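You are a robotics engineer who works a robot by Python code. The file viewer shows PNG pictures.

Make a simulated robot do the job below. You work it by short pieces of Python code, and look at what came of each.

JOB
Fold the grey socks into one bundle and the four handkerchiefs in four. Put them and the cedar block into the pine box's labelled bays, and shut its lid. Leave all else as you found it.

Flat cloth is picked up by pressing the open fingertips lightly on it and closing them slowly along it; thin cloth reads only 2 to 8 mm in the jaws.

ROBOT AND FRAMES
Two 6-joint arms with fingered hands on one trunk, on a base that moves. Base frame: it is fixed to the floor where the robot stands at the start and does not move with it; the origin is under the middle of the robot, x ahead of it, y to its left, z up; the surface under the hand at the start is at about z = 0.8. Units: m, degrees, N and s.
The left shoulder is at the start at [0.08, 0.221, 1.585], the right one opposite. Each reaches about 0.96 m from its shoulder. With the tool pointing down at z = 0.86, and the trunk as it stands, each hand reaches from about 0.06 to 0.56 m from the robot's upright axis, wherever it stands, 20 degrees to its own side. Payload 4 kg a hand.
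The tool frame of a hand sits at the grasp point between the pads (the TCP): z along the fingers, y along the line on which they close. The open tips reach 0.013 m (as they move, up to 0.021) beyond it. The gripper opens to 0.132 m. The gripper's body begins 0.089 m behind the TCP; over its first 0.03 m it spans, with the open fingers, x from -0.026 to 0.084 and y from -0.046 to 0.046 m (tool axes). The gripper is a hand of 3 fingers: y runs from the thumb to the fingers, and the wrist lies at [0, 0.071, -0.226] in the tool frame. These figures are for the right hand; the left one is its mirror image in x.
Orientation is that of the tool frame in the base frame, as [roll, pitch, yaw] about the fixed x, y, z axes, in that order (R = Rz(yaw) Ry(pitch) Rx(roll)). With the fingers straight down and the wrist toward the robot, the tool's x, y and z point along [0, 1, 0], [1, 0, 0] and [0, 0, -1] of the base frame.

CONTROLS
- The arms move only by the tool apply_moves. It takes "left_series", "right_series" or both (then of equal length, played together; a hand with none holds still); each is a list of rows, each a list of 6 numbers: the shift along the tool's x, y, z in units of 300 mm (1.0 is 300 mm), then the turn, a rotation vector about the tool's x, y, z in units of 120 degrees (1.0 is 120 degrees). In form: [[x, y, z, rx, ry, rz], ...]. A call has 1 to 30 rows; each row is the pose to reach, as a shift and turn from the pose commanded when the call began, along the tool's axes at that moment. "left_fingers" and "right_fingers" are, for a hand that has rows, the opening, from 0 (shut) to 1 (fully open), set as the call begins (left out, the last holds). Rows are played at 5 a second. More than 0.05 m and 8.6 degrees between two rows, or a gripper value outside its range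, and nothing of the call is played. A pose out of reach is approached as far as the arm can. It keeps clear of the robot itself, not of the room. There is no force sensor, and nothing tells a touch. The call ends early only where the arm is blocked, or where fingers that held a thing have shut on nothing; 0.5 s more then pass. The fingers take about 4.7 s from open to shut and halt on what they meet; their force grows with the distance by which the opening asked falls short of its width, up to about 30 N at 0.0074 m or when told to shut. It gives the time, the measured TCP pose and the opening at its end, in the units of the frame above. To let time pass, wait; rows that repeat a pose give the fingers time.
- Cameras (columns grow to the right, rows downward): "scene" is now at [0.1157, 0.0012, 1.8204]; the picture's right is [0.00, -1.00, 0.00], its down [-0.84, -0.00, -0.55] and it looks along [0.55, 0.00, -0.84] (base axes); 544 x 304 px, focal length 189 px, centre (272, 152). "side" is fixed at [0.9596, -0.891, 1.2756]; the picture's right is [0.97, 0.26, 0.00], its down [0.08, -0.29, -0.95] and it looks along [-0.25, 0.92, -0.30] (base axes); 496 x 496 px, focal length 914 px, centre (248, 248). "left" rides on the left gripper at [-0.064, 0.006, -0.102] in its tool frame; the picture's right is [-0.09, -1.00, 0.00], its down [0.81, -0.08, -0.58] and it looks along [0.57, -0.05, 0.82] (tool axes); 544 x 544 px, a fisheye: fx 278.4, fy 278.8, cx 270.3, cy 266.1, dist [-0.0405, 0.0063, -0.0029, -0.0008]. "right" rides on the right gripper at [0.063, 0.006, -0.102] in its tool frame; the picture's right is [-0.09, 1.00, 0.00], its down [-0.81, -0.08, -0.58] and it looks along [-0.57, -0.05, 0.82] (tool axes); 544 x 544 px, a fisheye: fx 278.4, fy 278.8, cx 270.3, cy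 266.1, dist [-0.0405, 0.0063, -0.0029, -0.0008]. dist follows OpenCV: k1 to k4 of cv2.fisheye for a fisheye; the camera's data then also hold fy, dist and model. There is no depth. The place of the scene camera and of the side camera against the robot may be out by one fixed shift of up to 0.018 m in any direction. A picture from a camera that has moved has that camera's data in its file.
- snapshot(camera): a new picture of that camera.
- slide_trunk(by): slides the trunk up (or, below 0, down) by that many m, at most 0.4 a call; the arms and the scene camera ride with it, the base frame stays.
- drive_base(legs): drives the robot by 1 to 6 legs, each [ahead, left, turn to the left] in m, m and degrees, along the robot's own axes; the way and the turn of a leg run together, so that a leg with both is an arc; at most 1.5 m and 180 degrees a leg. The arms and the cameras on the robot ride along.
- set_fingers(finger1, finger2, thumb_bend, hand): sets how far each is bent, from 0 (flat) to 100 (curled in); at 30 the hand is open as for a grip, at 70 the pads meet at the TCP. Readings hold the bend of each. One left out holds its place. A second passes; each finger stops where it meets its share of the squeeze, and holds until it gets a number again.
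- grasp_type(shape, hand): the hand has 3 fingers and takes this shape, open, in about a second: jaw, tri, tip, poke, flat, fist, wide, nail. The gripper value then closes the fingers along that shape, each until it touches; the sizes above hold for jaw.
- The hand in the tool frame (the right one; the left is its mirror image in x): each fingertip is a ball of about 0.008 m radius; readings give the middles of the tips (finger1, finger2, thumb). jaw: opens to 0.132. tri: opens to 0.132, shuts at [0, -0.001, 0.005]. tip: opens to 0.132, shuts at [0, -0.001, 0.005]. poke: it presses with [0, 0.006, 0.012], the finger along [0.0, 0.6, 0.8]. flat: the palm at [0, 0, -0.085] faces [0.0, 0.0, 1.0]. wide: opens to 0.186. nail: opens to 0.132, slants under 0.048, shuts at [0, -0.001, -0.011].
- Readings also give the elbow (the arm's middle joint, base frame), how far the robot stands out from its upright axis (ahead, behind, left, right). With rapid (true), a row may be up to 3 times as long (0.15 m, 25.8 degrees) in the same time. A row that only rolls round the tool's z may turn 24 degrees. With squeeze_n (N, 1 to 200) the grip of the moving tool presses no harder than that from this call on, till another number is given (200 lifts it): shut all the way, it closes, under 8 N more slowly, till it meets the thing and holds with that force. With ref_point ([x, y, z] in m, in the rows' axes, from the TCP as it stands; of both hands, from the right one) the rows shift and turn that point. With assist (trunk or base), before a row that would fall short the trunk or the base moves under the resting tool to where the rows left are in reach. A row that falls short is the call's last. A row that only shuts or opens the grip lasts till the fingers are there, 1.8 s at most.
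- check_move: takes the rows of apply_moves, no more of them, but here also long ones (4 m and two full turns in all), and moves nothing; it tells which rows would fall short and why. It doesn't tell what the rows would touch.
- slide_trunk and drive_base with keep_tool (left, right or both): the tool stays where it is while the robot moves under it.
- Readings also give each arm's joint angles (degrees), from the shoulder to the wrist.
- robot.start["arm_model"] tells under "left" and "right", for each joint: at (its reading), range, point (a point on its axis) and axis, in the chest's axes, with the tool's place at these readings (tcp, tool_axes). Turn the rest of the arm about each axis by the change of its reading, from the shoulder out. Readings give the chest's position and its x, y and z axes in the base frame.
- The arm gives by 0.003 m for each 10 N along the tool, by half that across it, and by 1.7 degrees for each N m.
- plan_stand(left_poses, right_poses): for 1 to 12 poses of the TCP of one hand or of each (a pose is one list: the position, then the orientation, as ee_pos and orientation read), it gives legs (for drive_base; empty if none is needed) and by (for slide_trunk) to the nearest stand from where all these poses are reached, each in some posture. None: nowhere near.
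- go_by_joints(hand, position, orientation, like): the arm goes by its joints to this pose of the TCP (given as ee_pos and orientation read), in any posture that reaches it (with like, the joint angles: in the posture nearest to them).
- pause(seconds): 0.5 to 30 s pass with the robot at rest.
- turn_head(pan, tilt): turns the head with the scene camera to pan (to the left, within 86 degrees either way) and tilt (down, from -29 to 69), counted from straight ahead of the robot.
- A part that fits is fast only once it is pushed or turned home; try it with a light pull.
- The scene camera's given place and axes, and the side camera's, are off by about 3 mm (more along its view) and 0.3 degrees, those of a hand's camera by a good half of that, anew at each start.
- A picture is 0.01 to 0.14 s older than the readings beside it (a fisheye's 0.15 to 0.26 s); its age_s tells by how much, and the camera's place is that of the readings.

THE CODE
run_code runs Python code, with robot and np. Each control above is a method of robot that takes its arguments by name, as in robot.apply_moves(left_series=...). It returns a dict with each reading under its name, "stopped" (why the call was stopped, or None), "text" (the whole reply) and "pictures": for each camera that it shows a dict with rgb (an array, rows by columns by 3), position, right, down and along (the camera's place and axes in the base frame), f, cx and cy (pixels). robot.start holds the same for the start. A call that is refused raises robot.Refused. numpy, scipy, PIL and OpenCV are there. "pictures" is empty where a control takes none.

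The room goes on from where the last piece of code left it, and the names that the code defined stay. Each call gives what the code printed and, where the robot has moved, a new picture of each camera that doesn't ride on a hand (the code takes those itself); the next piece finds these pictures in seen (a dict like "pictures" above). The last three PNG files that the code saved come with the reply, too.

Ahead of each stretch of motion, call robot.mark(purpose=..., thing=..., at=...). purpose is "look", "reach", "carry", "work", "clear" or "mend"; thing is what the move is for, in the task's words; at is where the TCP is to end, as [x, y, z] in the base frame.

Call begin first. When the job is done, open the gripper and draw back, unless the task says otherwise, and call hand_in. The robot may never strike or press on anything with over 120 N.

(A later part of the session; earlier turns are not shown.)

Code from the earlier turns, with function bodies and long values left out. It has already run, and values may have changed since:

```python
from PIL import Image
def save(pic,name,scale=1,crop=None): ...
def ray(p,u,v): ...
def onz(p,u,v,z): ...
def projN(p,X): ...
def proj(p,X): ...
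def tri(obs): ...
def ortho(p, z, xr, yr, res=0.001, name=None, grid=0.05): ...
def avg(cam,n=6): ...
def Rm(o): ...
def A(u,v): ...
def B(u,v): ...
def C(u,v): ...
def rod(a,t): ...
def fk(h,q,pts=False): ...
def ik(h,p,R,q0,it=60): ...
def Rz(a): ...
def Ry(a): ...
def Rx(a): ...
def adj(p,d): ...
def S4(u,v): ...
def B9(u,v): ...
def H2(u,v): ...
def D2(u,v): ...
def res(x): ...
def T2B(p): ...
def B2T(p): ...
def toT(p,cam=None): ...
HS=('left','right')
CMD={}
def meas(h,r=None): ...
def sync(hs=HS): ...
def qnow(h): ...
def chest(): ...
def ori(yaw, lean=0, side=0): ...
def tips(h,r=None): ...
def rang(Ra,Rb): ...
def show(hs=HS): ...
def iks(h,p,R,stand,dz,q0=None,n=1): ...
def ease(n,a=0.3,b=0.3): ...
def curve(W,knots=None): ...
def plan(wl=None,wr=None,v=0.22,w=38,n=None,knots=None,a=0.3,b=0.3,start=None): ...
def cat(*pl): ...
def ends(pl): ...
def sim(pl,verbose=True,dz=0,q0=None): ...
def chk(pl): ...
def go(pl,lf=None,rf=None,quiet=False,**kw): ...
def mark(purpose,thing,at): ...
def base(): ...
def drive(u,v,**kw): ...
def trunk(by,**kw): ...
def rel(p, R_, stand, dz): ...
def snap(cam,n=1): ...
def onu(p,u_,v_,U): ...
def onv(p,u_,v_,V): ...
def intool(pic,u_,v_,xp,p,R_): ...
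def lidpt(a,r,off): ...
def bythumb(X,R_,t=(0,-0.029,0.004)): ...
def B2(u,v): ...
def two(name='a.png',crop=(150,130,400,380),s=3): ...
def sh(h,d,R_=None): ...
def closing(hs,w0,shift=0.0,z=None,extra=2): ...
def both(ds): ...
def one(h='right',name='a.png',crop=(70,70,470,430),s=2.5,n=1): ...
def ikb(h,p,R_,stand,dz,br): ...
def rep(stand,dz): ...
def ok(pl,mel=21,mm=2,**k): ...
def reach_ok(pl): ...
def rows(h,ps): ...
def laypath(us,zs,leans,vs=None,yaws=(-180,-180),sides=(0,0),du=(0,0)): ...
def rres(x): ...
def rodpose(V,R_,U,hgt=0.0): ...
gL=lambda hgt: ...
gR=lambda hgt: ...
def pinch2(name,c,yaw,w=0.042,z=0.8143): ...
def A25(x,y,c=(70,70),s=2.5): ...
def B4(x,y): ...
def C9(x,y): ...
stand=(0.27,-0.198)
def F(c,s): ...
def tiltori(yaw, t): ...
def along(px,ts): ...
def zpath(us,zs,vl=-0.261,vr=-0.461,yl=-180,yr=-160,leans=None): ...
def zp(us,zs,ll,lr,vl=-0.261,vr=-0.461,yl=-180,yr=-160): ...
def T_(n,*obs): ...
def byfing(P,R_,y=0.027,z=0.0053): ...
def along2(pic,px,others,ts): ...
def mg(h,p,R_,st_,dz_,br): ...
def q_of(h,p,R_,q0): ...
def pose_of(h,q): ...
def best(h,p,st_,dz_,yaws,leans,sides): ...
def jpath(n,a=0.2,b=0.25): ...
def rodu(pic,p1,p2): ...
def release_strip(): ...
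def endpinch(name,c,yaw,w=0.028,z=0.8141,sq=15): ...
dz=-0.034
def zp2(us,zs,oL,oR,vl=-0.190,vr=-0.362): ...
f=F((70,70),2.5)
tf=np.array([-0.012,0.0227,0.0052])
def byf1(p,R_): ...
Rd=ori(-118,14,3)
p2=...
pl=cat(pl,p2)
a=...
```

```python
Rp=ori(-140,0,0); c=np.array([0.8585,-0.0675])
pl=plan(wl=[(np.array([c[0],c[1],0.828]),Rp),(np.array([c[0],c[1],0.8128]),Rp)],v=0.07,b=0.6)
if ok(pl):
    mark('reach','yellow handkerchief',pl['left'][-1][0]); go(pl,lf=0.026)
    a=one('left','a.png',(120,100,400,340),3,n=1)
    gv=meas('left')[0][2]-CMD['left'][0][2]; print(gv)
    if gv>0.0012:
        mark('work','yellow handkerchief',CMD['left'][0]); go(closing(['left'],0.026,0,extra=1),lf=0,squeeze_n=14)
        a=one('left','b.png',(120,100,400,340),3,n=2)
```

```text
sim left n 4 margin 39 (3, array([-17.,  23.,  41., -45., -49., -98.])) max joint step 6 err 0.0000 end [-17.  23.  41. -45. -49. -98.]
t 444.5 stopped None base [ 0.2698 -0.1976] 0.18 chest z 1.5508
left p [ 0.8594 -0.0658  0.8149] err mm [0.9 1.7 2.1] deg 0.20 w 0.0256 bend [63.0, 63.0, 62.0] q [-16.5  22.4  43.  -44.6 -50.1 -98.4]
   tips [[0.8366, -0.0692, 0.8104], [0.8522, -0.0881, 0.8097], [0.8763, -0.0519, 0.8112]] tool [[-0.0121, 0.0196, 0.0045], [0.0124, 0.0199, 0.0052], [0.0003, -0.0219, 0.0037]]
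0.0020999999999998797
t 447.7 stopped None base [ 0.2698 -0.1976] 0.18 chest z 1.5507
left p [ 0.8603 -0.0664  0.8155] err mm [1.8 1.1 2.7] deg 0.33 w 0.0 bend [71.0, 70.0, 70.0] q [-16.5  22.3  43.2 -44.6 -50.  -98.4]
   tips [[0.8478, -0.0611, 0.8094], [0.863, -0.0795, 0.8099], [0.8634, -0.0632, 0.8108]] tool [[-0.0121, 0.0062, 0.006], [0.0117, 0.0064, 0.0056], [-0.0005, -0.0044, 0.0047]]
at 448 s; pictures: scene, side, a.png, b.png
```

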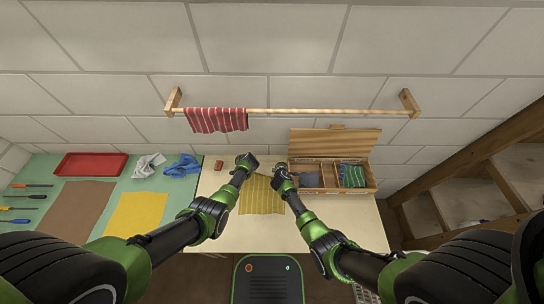

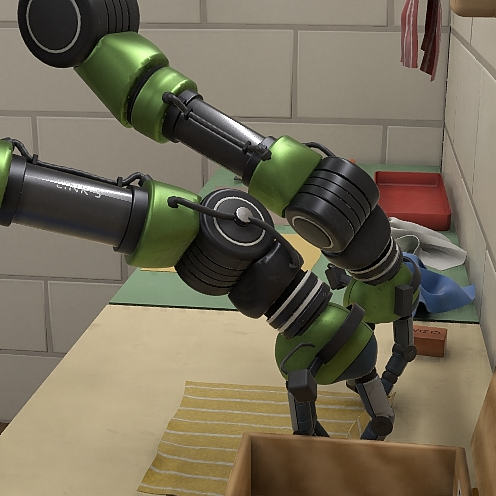

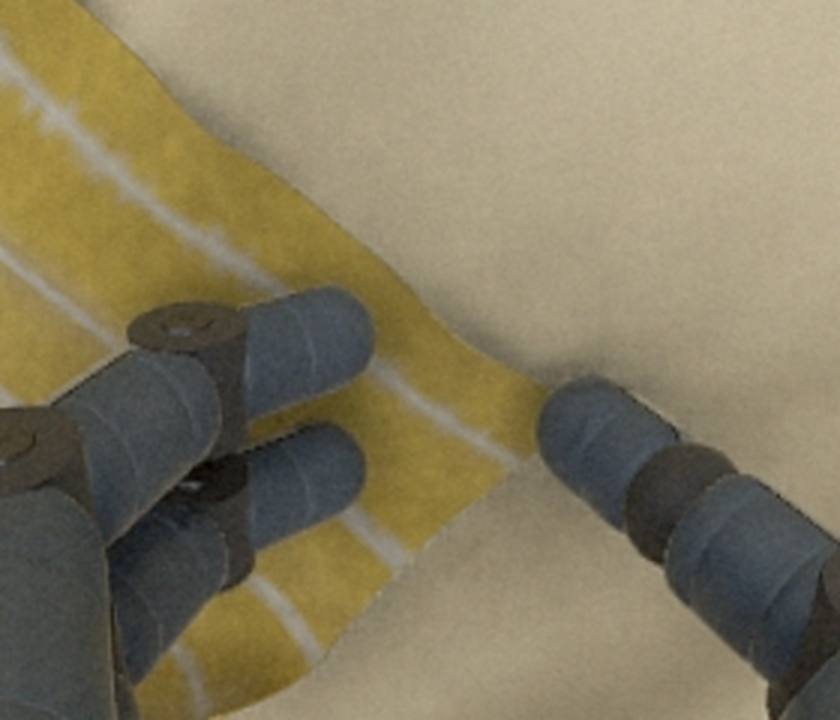

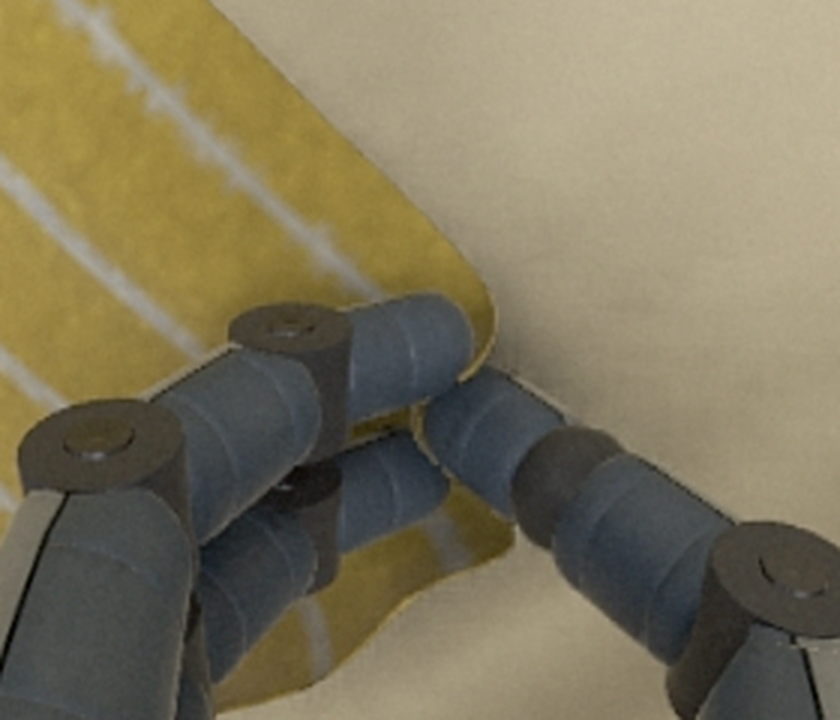

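```python
S=snap('scene',4); ortho(S,0.803,(0.55,0.92),(-0.36,0.02),res=0.0005,name='a.png')
D=snap('side',3); Image.fromarray(D['rgb'][340:496,100:420].astype(np.uint8)).resize((1280,624),Image.LANCZOS).save('b.png')
a=snap('left',2); b=snap('right',2)
ortho(a,0.803,(0.55,0.92),(-0.36,0.02),res=0.0005,name='c.png')
print(CMD['left'][0],CMD['right'][0],np.linalg.norm(CMD['left'][0]-CMD['right'][0]))
```

```text
[ 0.8585 -0.0675  0.8128] [ 0.836 -0.262  0.834] 0.19694146338442803
at 448 s; pictures: a.png, b.png, c.png
```

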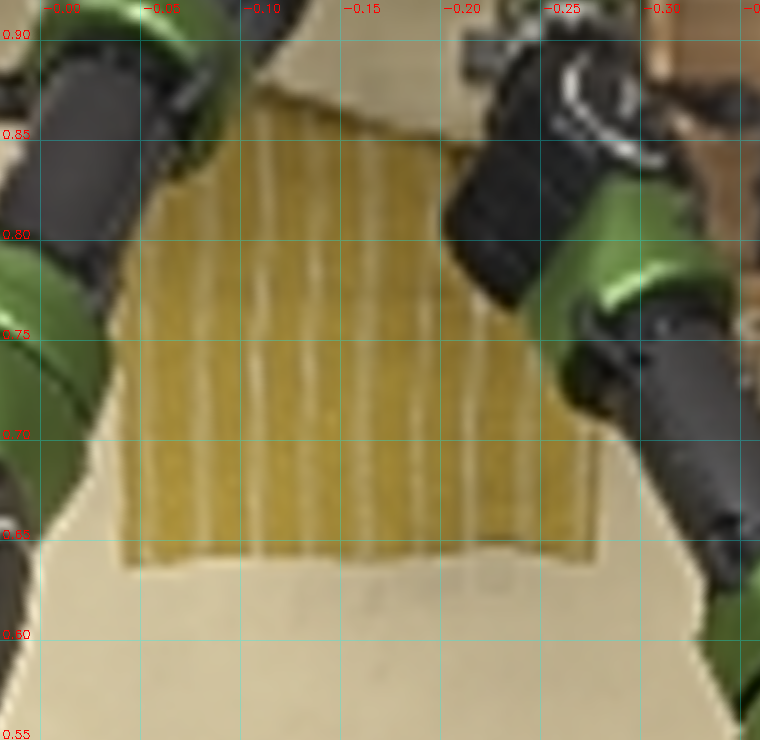

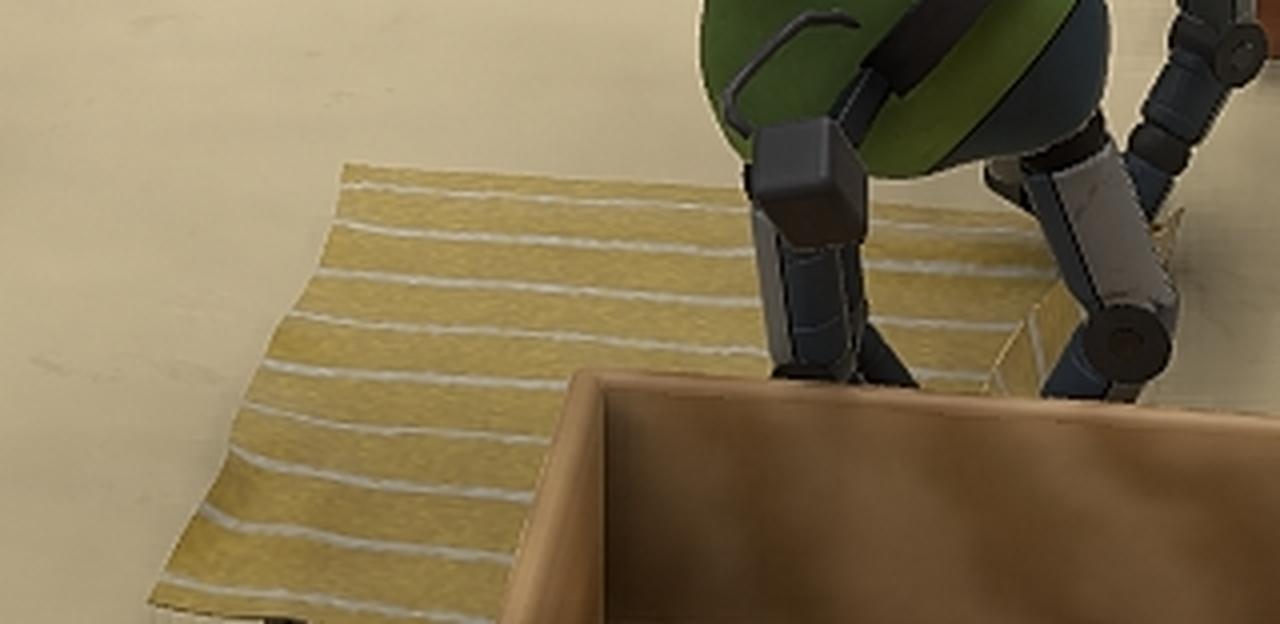

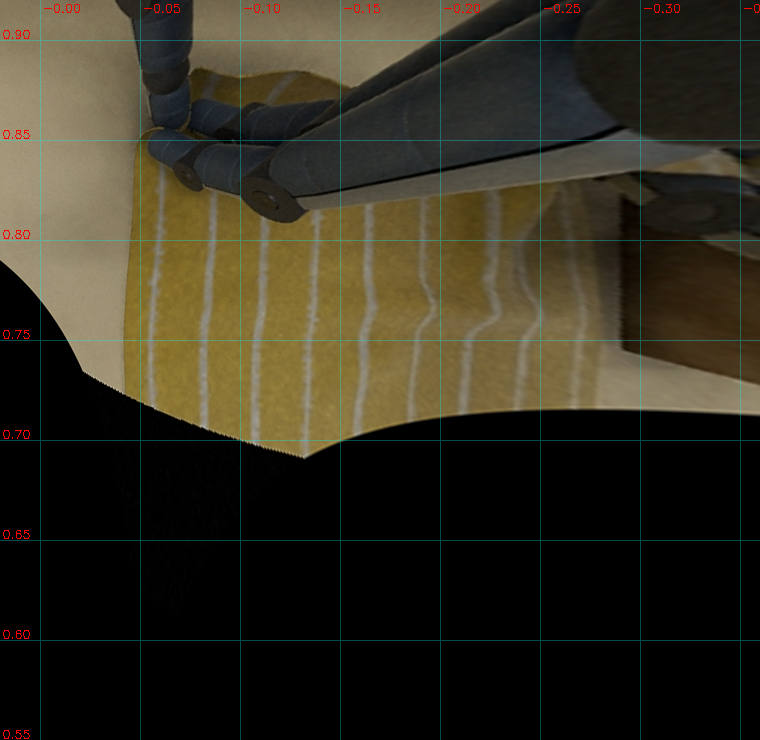

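```python
U=(0.842,0.795,0.742,0.697,0.666,0.653); Z=(0.852,0.890,0.897,0.877,0.847,0.825)
wl=[(np.array([u,v,z]),ori(*o)) for u,z,v,o in zip(U,Z,(-0.066,-0.063,-0.062,-0.062,-0.062,-0.062),((-143,4,0),(-149,8,0),(-155,11,0),(-159,14,0),(-162,16,0),(-163,17,0)))]
wr=[(np.array([u+d,-0.262,z+e]),ori(*o)) for u,z,d,e,o in zip(U,Z,(-0.014,-0.005,0,0,0,0),(0.008,0.002,0,0,0,0),((174,13,0),(174,13,0),(175,13,0),(175,14,0),(176,15,0),(176,15,0)))]
pl=plan(wl=wl,wr=wr,v=0.11,a=0.25,b=0.35)
print(len(pl['left']),[round(float(np.linalg.norm(a[0]-b[0])),3) for a,b in zip(pl['left'],pl['right'])])
if ok(pl) and reach_ok(pl):
    mark('work','yellow handkerchief',pl['right'][-1][0]); go(pl)
    S=snap('scene',3); ortho(S,0.803,(0.55,0.92),(-0.36,0.02),res=0.0005,name='a.png')
    a,b=two('c.png',crop=(60,60,480,440),s=1.9)
    D=snap('side',3); Image.fromarray(D['rgb'][340:496,100:420].astype(np.uint8)).resize((1280,624),Image.LANCZOS).save('b.png')
```

```text
17 [0.197, 0.197, 0.197, 0.198, 0.199, 0.2, 0.2, 0.2, 0.2, 0.2, 0.2, 0.2, 0.2, 0.2, 0.2, 0.2, 0.2]
sim left n 17 margin 41 (0, array([-17.,  22.,  43., -45., -50., -99.])) max joint step 8 err 0.0000 end [-31. -21.  88. -64. -40. -88.]
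sim right n 17 margin 46 (4, array([ -26.,    0.,   82.,  -39.,  -41., -126.])) max joint step 5 err 0.0001 end [-42. -16.  85. -60. -43. -96.]
t 451.6 stopped None base [ 0.2698 -0.1976] 0.18 chest z 1.5507
left p [ 0.6531 -0.0605  0.8253] err mm [0.1 1.5 0.3] deg 0.45 w 0.0 bend [71.0, 70.0, 70.0] q [-31.6 -21.2  88.6 -64.8 -40.6 -87.7]
   tips [[0.6462, -0.0515, 0.8184], [0.6522, -0.0735, 0.8191], [0.6583, -0.059, 0.8229]] tool [[-0.0111, 0.0057, 0.0046], [0.0117, 0.0064, 0.0056], [-0.0002, -0.0045, 0.0038]]
right p [ 0.653  -0.2602  0.8257] err mm [0.  1.8 0.7] deg 0.17 w 0.0 bend [71.0, 71.0, 70.0] q [-42.8 -16.2  85.8 -60.1 -42.7 -96.1]
   tips [[0.6502, -0.2715, 0.8183], [0.6511, -0.2474, 0.819], [0.6581, -0.2605, 0.8236]] tool [[0.0116, 0.0039, 0.0064], [-0.0125, 0.0045, 0.006], [0.0, -0.0044, 0.0034]]
at 452 s; pictures: scene, side, a.png, c.png, b.png
```

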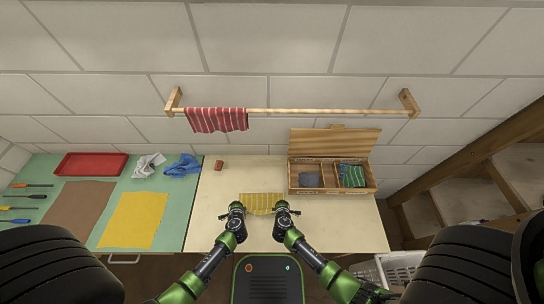

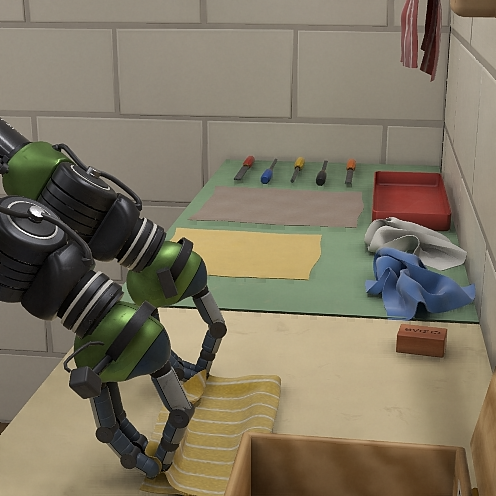

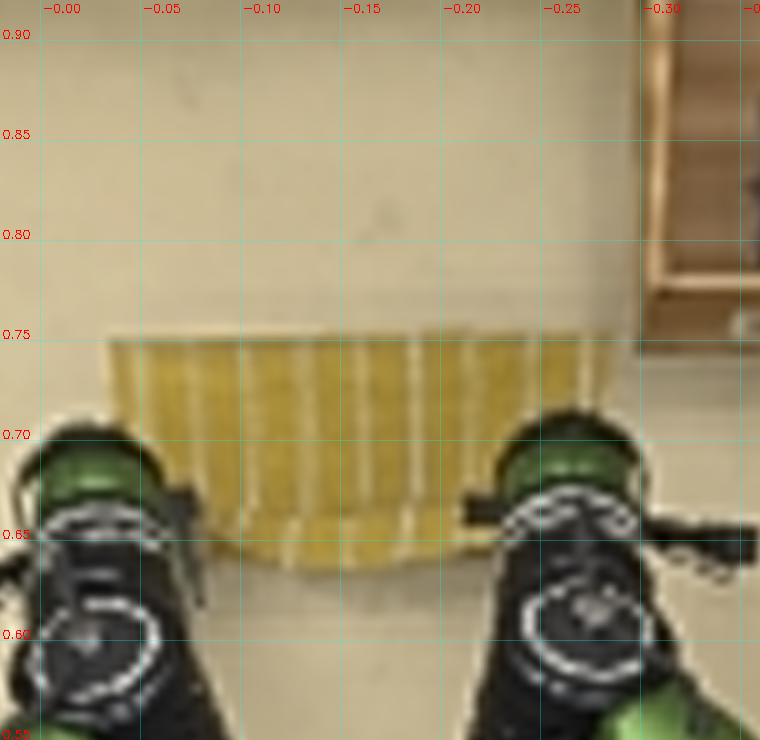

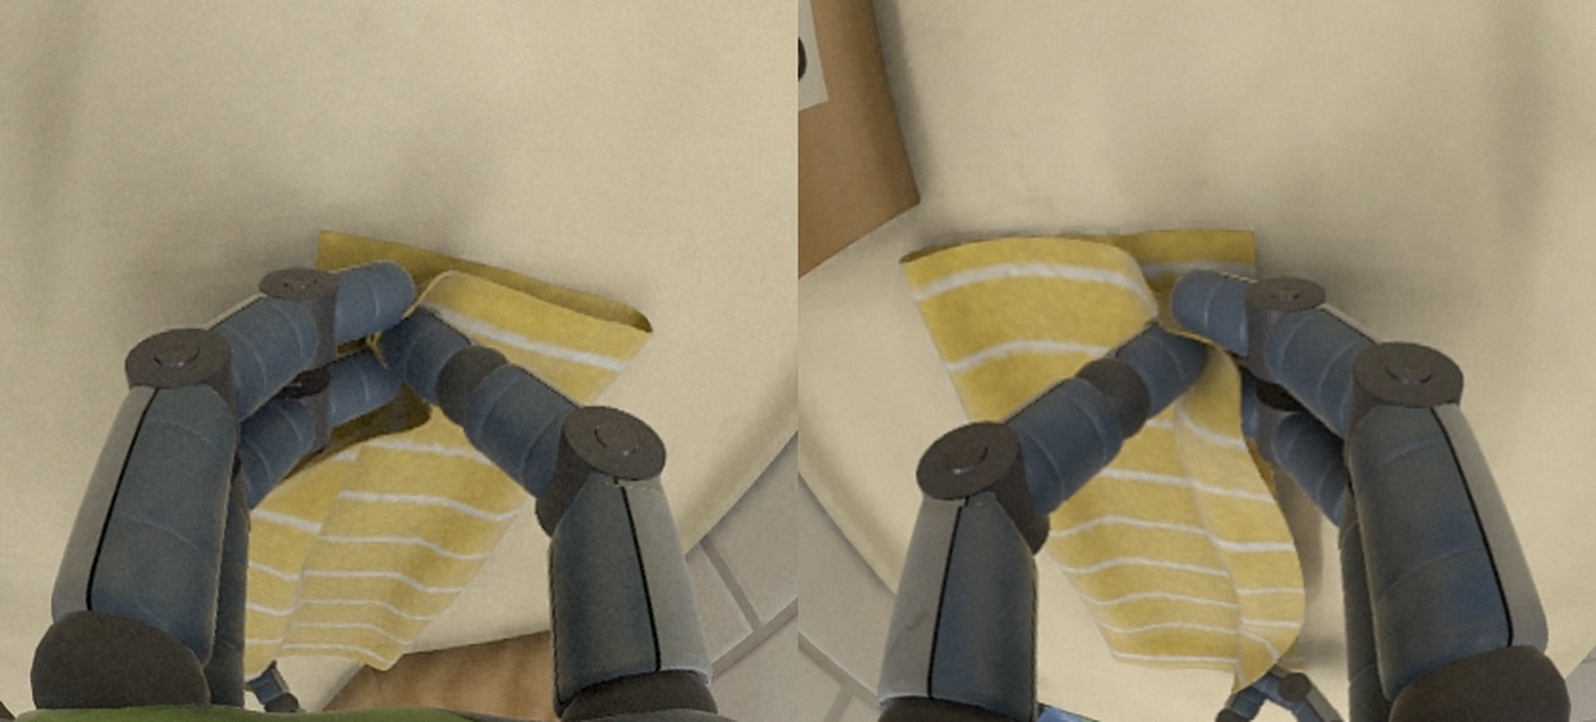

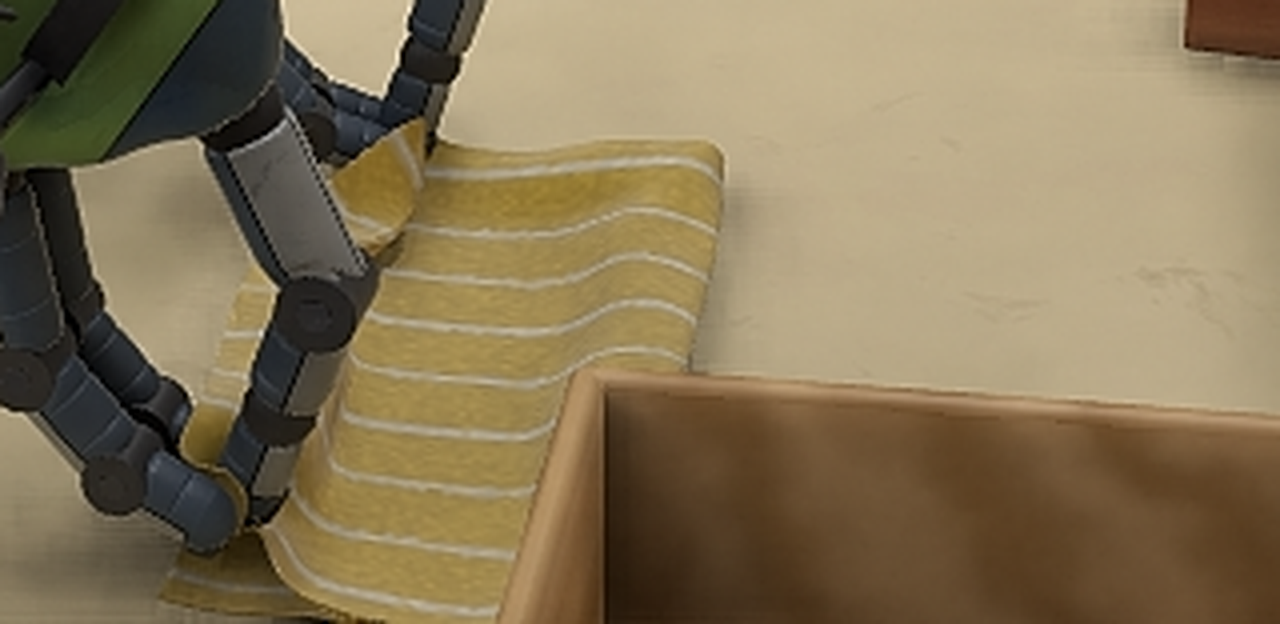

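```python
G=dict(CMD)
W={h:[(G[h][0]+np.array(d),G[h][1]) for d in ((-0.006,0,0.001),(-0.015,0,0.004),(-0.024,0,0.014))] for h in HS}
p1=plan(wl=W['left'],wr=W['right'],n=8,a=0.4,b=0.0)
st={h:p1[h][-1] for h in HS}
p2=plan(wl=[(np.array([0.630,-0.062,0.865]),ori(-148,13,0)),(np.array([0.688,-0.074,0.868]),ori(-93,2,-3))],
        wr=[(np.array([0.622,-0.275,0.868]),ori(165,12,0)),(np.array([0.62,-0.42,0.905]),ori(112,4,0))],v=0.16,start=st,a=0.1)
pl=cat(p1,p2)
if ok(pl) and reach_ok(pl):
    mark('clear','yellow handkerchief',p1['right'][-1][0]); go(pl,lf=0.024,rf=0.024)
    S=snap('scene',3); ortho(S,0.803,(0.55,0.92),(-0.36,0.02),res=0.0005,name='a.png')
    a=one('left','c.png',(40,40,500,430),2.2,n=2)
    D=snap('side',3); Image.fromarray(D['rgb'][340:496,100:420].astype(np.uint8)).resize((1280,624),Image.LANCZOS).save('b.png')
```

```text
sim left n 20 margin 19 (19, array([-25.,  -1.,  84., -35., -96., -67.])) max joint step 7 err 0.0001 end [-25.  -1.  84. -35. -96. -67.]
sim right n 20 margin 35 (19, array([-16., -21., 107., -41., -80., -90.])) max joint step 6 err 0.0001 end [-16. -21. 107. -41. -80. -90.]
t 456.4 stopped None base [ 0.2698 -0.1976] 0.18 chest z 1.5507
left p [ 0.6885 -0.0727  0.8681] err mm [0.5 1.3 0.1] deg 0.13 w 0.0255 bend [63.0, 63.0, 62.0] q [-25.3  -2.   85.3 -35.  -96.2 -66.6]
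   tips [[0.676, -0.0924, 0.8635], [0.6997, -0.0939, 0.8648], [0.6902, -0.0521, 0.8631]] tool [[-0.0117, 0.0201, 0.0051], [0.0121, 0.0204, 0.0048], [0.0005, -0.0209, 0.004]]
right p [ 0.6204 -0.419   0.9054] err mm [0.4 1.  0.4] deg 0.12 w 0.0264 bend [63.0, 63.0, 62.0] q [-16.  -21.6 108.1 -41.4 -80.6 -89.6]
   tips [[0.6023, -0.4055, 0.899], [0.6242, -0.3952, 0.9007], [0.629, -0.4382, 0.9026]] tool [[0.0121, 0.0194, 0.0052], [-0.0121, 0.0208, 0.005], [-0.0006, -0.0209, 0.0034]]
at 456 s; pictures: scene, side, a.png, c.png, b.png
```

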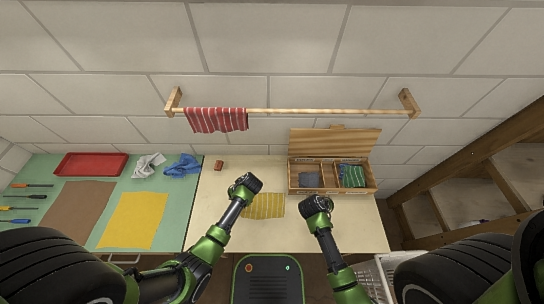

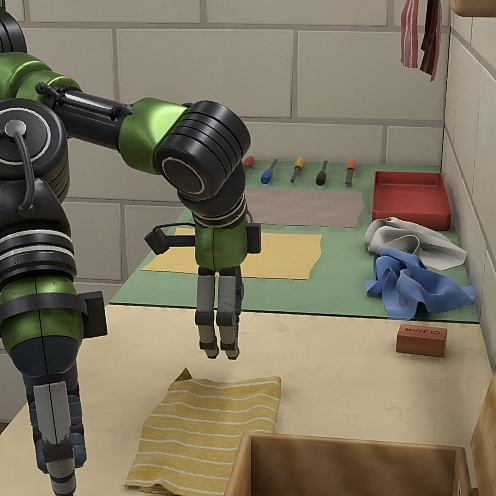

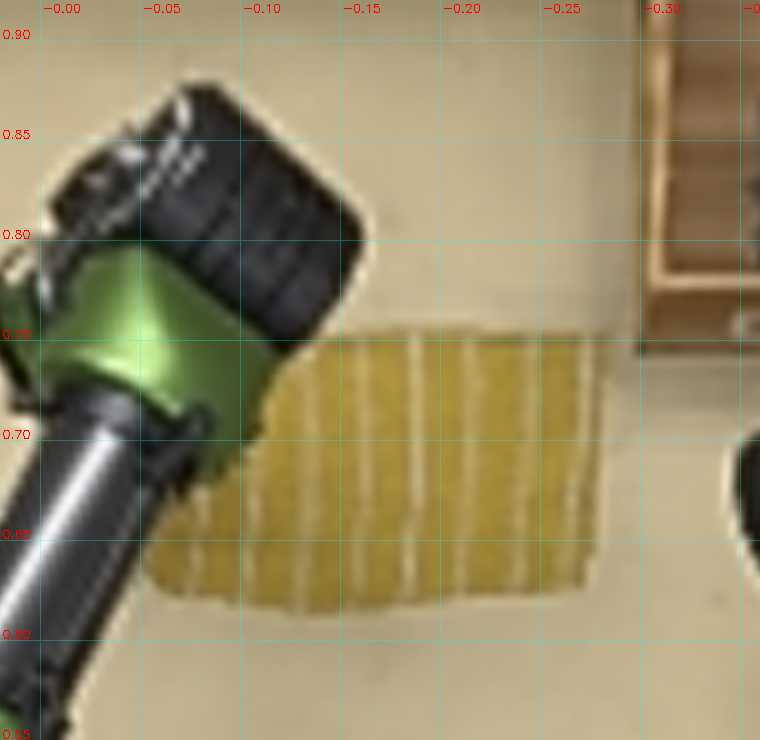

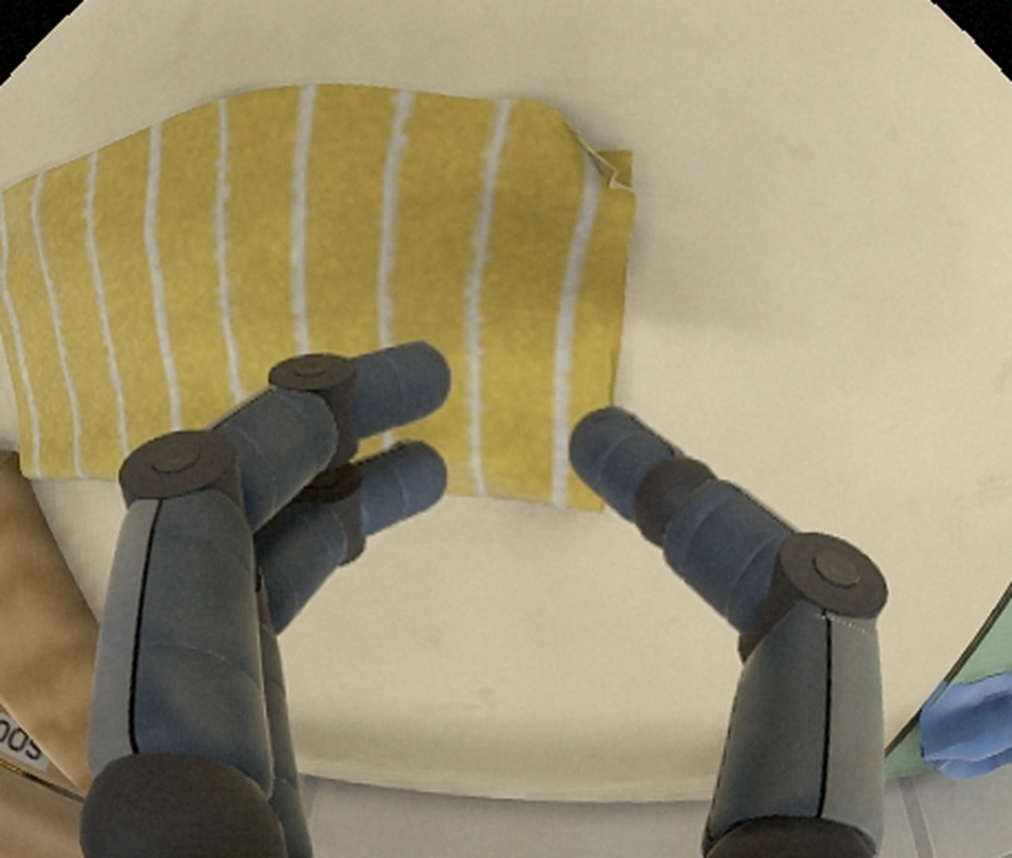

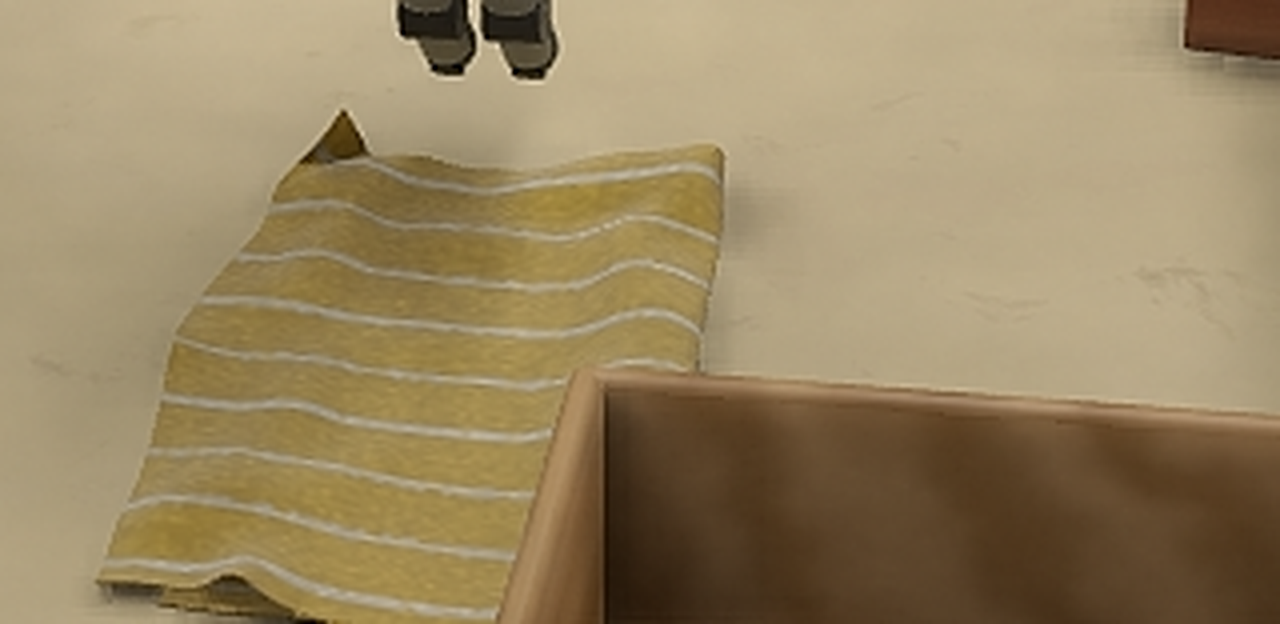

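```python
f=F((40,40),2.2)
for xy in ((633,152),(622,310),(603,510)): print(onz(a,*f(*xy),0.805).round(4))
def endpinch2(h,name,c,yaw,w=0.036,z=0.8136,sq=15,R_=None):
    R_=ori(yaw) if R_ is None else R_
    pl=plan(**{('wl' if h=='left' else 'wr'):[(np.array([c[0],c[1],0.84]),R_),(np.array([c[0],c[1],z]),R_)]},v=0.09,b=0.6)
    if not (ok(pl) and reach_ok(pl)): return False
    k='lf' if h=='left' else 'rf'
    mark('reach',name,pl[h][-1][0]); go(pl,quiet=True,**{k:w})
    gv=meas(h)[0][2]-CMD[h][0][2]; print('give',gv); show([h])
    one(h,'a.png',(70,70,470,430),2.2,n=1)
    if gv<0.0012: return False
    mark('work',name,CMD[h][0]); go(closing([h],w,0,extra=1),squeeze_n=sq,**{k:0}); one(h,'b.png',(70,70,470,430),2.2,n=1); return True
e=onz(a,*f(622,310),0.805)
print(endpinch2('left','yellow handkerchief',(0.689,e[1]-0.011-0.026-0.001),-90,w=0.036,z=0.8134))
```

```text
[ 0.63   -0.0463  0.805 ]
[ 0.6753 -0.0446  0.805 ]
[ 0.7458 -0.0412  0.805 ]
sim left n 5 margin 18 (1, array([-27.,   3.,  75., -35., -97., -62.])) max joint step 6 err 0.0000 end [-27.   5.  67. -35. -92. -58.]
give 0.0018999999999999018
t 457.8 stopped None base [ 0.2698 -0.1976] 0.18 chest z 1.5508
left p [ 0.6891 -0.081   0.8153] err mm [0.1 1.6 1.9] deg 0.24 w 0.0372 bend [59.0, 59.0, 58.0] q [-27.3   4.4  68.1 -35.  -93.1 -58.1]
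   tips [[0.6776, -0.107, 0.8103], [0.7017, -0.107, 0.8105], [0.6889, -0.0539, 0.812]] tool [[-0.0115, 0.026, 0.0049], [0.0126, 0.026, 0.0047], [-0.0001, -0.0271, 0.0034]]
t 461.7 stopped None base [ 0.2698 -0.1976] 0.18 chest z 1.5507
left p [ 0.6899 -0.0813  0.8149] err mm [0.9 1.3 1.5] deg 0.24 w 0.0008 bend [72.0, 72.0, 67.0] q [-27.3   4.5  68.  -35.  -93.  -58. ]
   tips [[0.6776, -0.0829, 0.8108], [0.7019, -0.0833, 0.8103], [0.6899, -0.0695, 0.8117]] tool [[-0.0123, 0.0016, 0.0041], [0.012, 0.002, 0.0046], [0.0, -0.0118, 0.0032]]
True
at 462 s; pictures: scene, side, a.png, b.png
```

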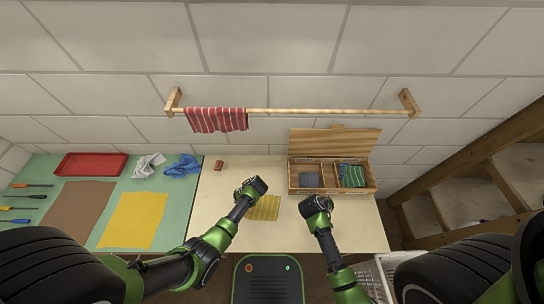

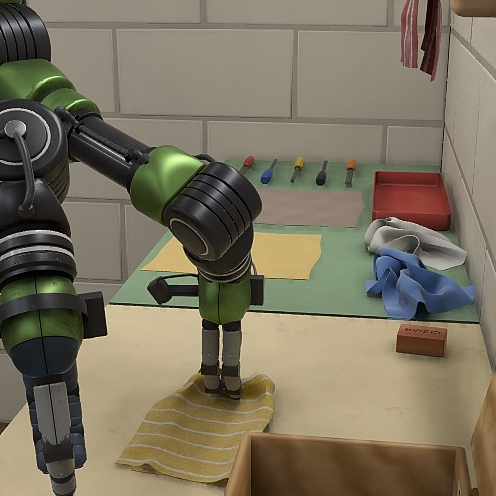

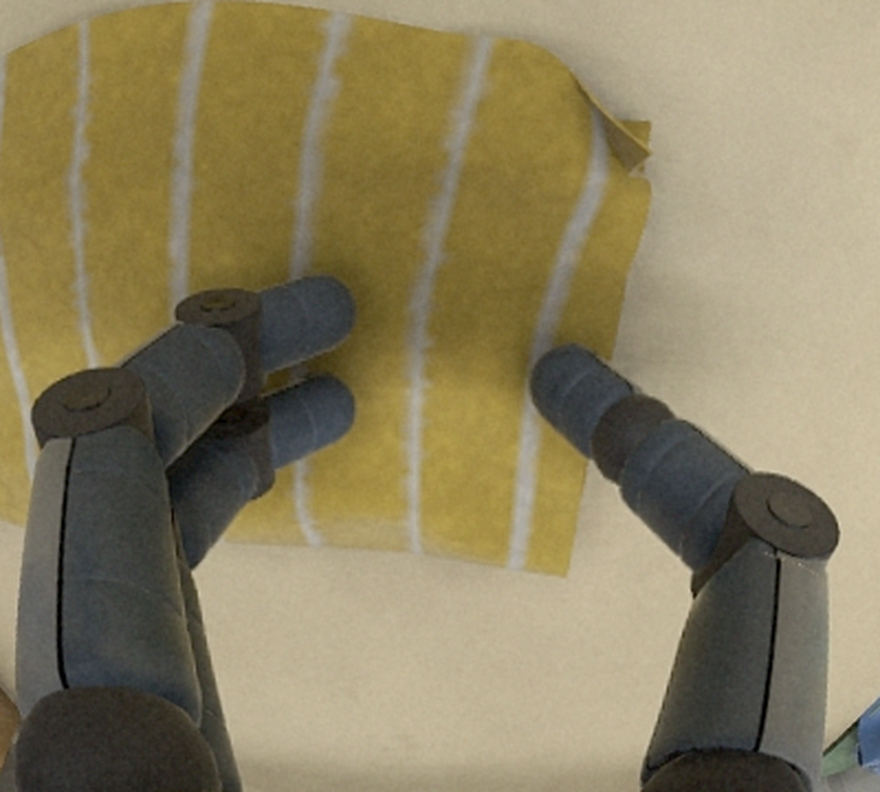

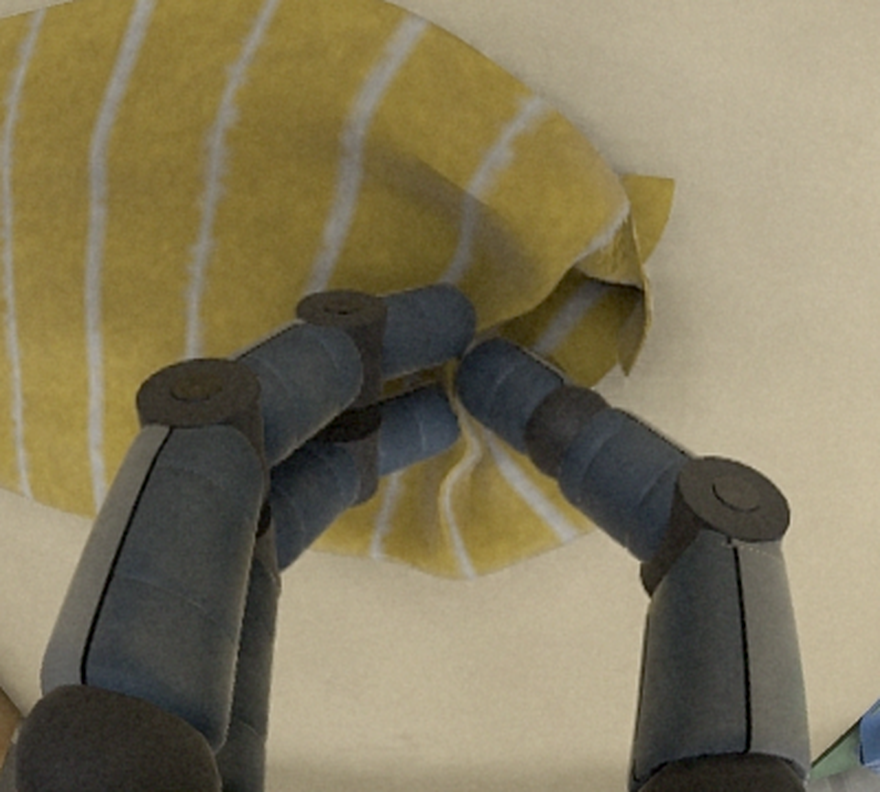

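```python
pl=plan(wl=[(np.array([0.689,-0.085,0.835]),ori(-90,1,-3)),(np.array([0.688,-0.104,0.866]),ori(-91,3,-10))],v=0.08,b=0.3)
if ok(pl):
    mark('work','yellow handkerchief',pl['left'][-1][0]); go(pl)
    S=snap('scene',3); ortho(S,0.803,(0.55,0.92),(-0.36,0.02),res=0.0005,name='a.png')
    a,b=two('c.png',crop=(60,60,480,440),s=1.9)
    D=snap('side',3); Image.fromarray(D['rgb'][320:496,100:340].astype(np.uint8)).resize((1200,880),Image.LANCZOS).save('b.png')
```

```text
sim left n 5 margin 21 (3, array([-25.,  -1.,  84., -29., -94., -63.])) max joint step 5 err 0.0000 end [-26.  -2.  85. -28. -94. -64.]
t 463.4 stopped None base [ 0.2698 -0.1976] 0.18 chest z 1.5507
left p [ 0.688  -0.1026  0.8666] err mm [0.  1.4 0.6] deg 0.40 w 0.0006 bend [73.0, 73.0, 68.0] q [-25.9  -2.2  86.2 -28.7 -94.6 -63.4]
   tips [[0.6758, -0.1039, 0.862], [0.7001, -0.1043, 0.8629], [0.6884, -0.0919, 0.8618]] tool [[-0.0125, 0.0008, 0.0041], [0.0119, 0.0009, 0.0046], [0.0, -0.0113, 0.003]]
at 463 s; pictures: scene, side, a.png, c.png, b.png
```

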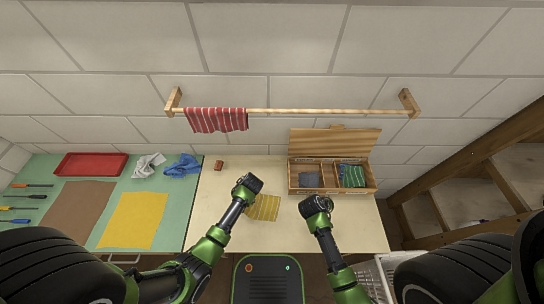

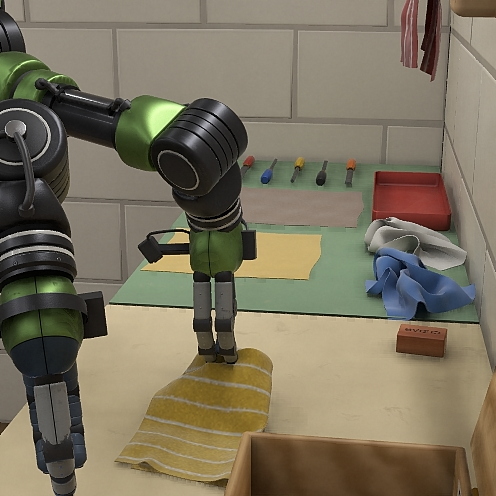

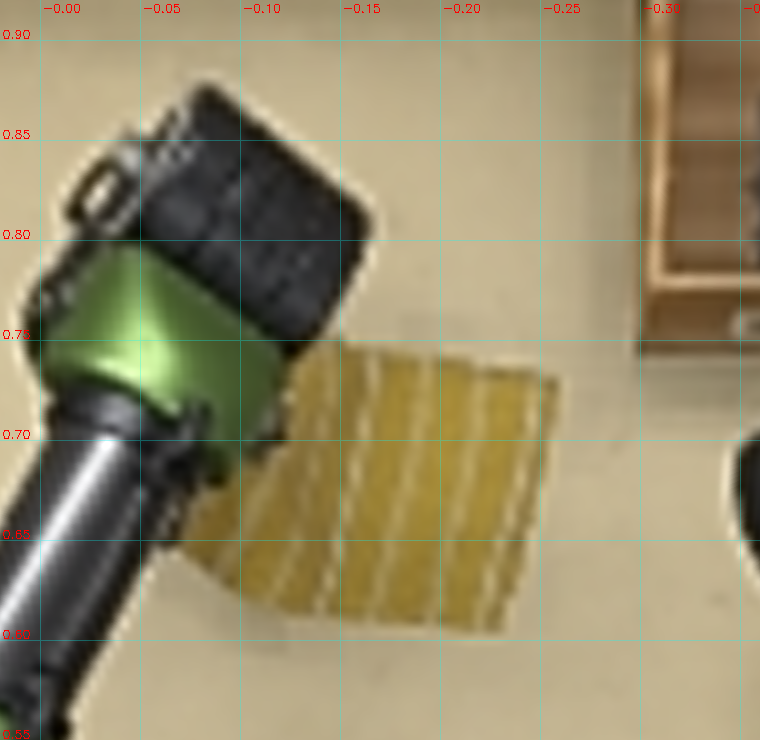

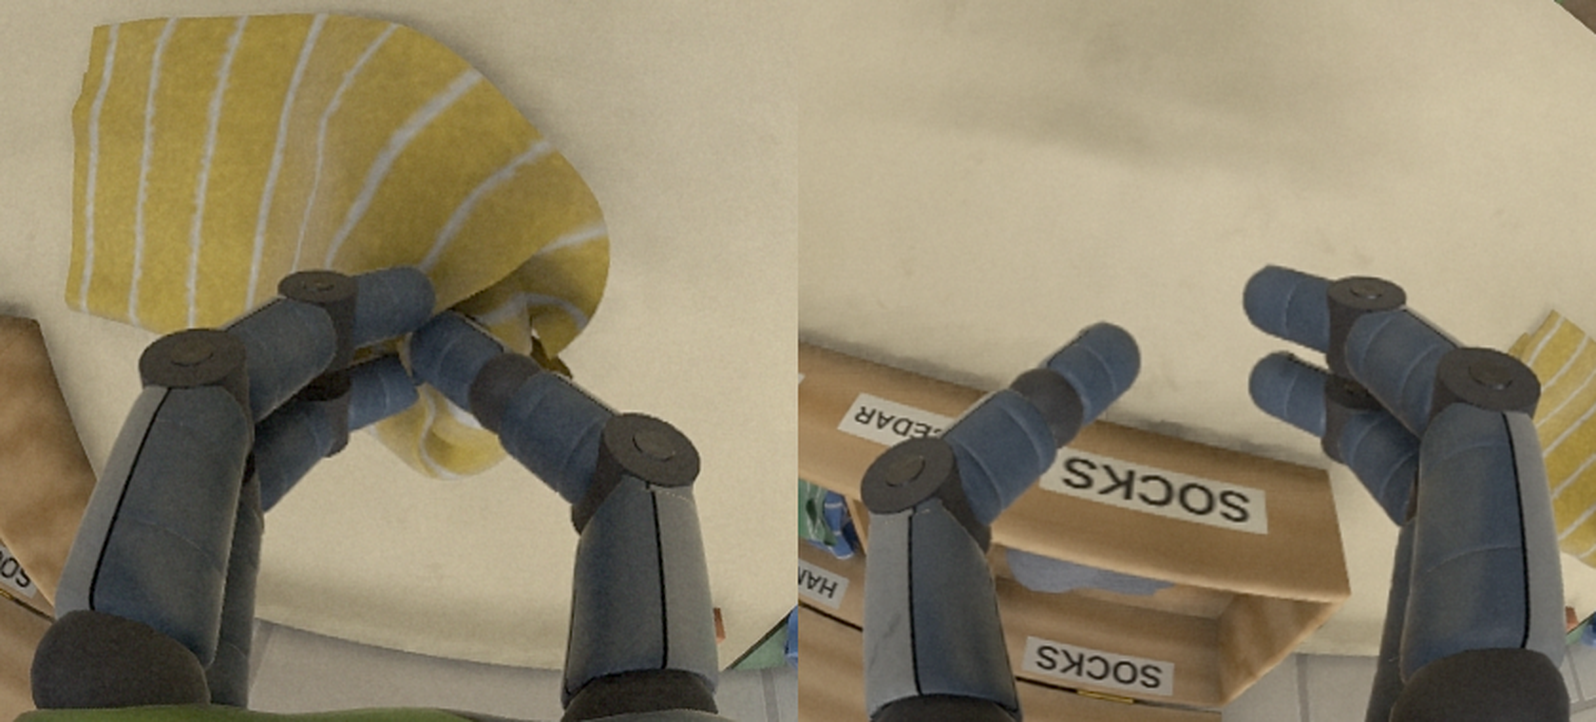

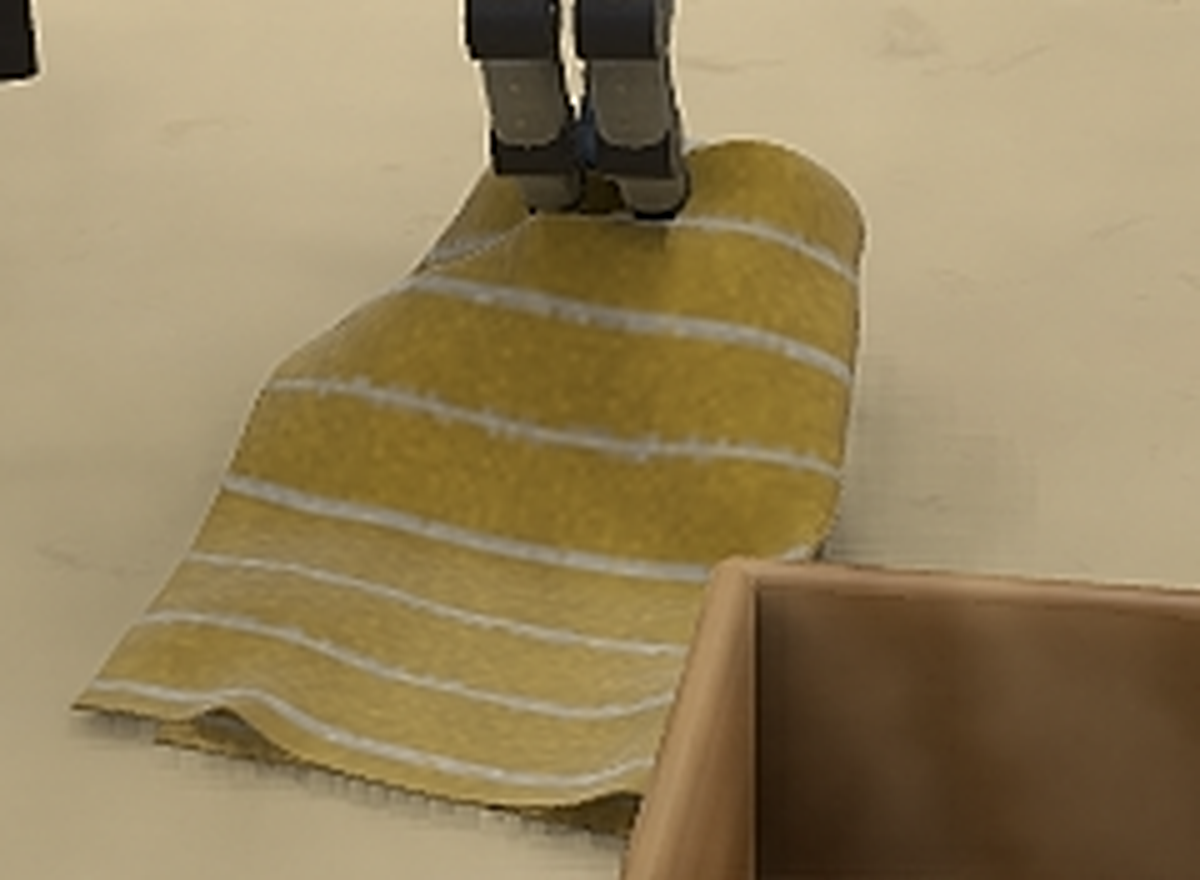

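```python
for o in ((-100,10,0),(-100,20,5),(-100,20,15),(-100,30,20),(-100,10,10)): print(o,ikb('left',(0.678,-0.205,0.83),ori(*o),stand,dz,-1))
wl=[(np.array(p),ori(*o)) for p,o in (((0.686,-0.135,0.877),(-95,5,-9)),((0.682,-0.170,0.864),(-98,8,-3)),((0.679,-0.194,0.845),(-100,9,4)),((0.678,-0.203,0.832),(-101,9,9)))]
pl=plan(wl=wl,v=0.08,a=0.25,b=0.35)
if ok(pl) and reach_ok(pl):
    mark('work','yellow handkerchief',pl['left'][-1][0]); go(pl)
    a=one('left','c.png',(40,40,500,430),2.2,n=2)
    S=snap('scene',3); ortho(S,0.803,(0.55,0.85),(-0.36,0.02),res=0.0005,name='a.png')
    D=snap('side',3); Image.fromarray(D['rgb'][320:496,100:340].astype(np.uint8)).resize((1200,880),Image.LANCZOS).save('b.png')
```

```text
(-100, 10, 0) (np.float64(20.85745143814954), array([-47.08121624,   7.88716161,  65.18717938, -37.49460855,
       -94.14254856, -44.96316344]))
(-100, 20, 5) (np.float64(19.753055377281868), array([-52.83936964,   7.60510128,  62.05900868, -45.27506534,
       -95.24694462, -34.59355768]))
(-100, 20, 15) (np.float64(14.89352169396605), array([ -55.59919515,   14.85954973,   48.63087844,  -49.3095801 ,
       -100.10647831,  -32.73999728]))
(-100, 30, 20) (np.float64(14.28952814060348), array([ -60.3255175 ,   17.26526959,   39.08781484,  -55.84639146,
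       -100.71047186,  -22.09208614]))
(-100, 10, 10) (np.float64(15.660909003317329), array([-50.433607  ,  14.49707126,  53.3738327 , -42.29711078,
       -99.339091  , -42.35153789]))
sim left n 11 margin 16 (10, array([-49.,  14.,  55., -42., -99., -45.])) max joint step 5 err 0.0001 end [-49.  14.  55. -42. -99. -45.]
t 466.0 stopped None base [ 0.2698 -0.1976] 0.18 chest z 1.5507
left p [ 0.6787 -0.2018  0.8323] err mm [0.7 1.2 0.3] deg 0.32 w 0.0006 bend [73.0, 73.0, 68.0] q [-49.7  13.2  56.4 -42.4 -99.3 -45. ]
   tips [[0.6671, -0.1993, 0.8266], [0.6908, -0.2045, 0.8291], [0.6814, -0.1905, 0.8315]] tool [[-0.0125, 0.0008, 0.0041], [0.0119, 0.0009, 0.0046], [0.0, -0.0113, 0.003]]
at 466 s; pictures: scene, side, c.png, a.png, b.png
```

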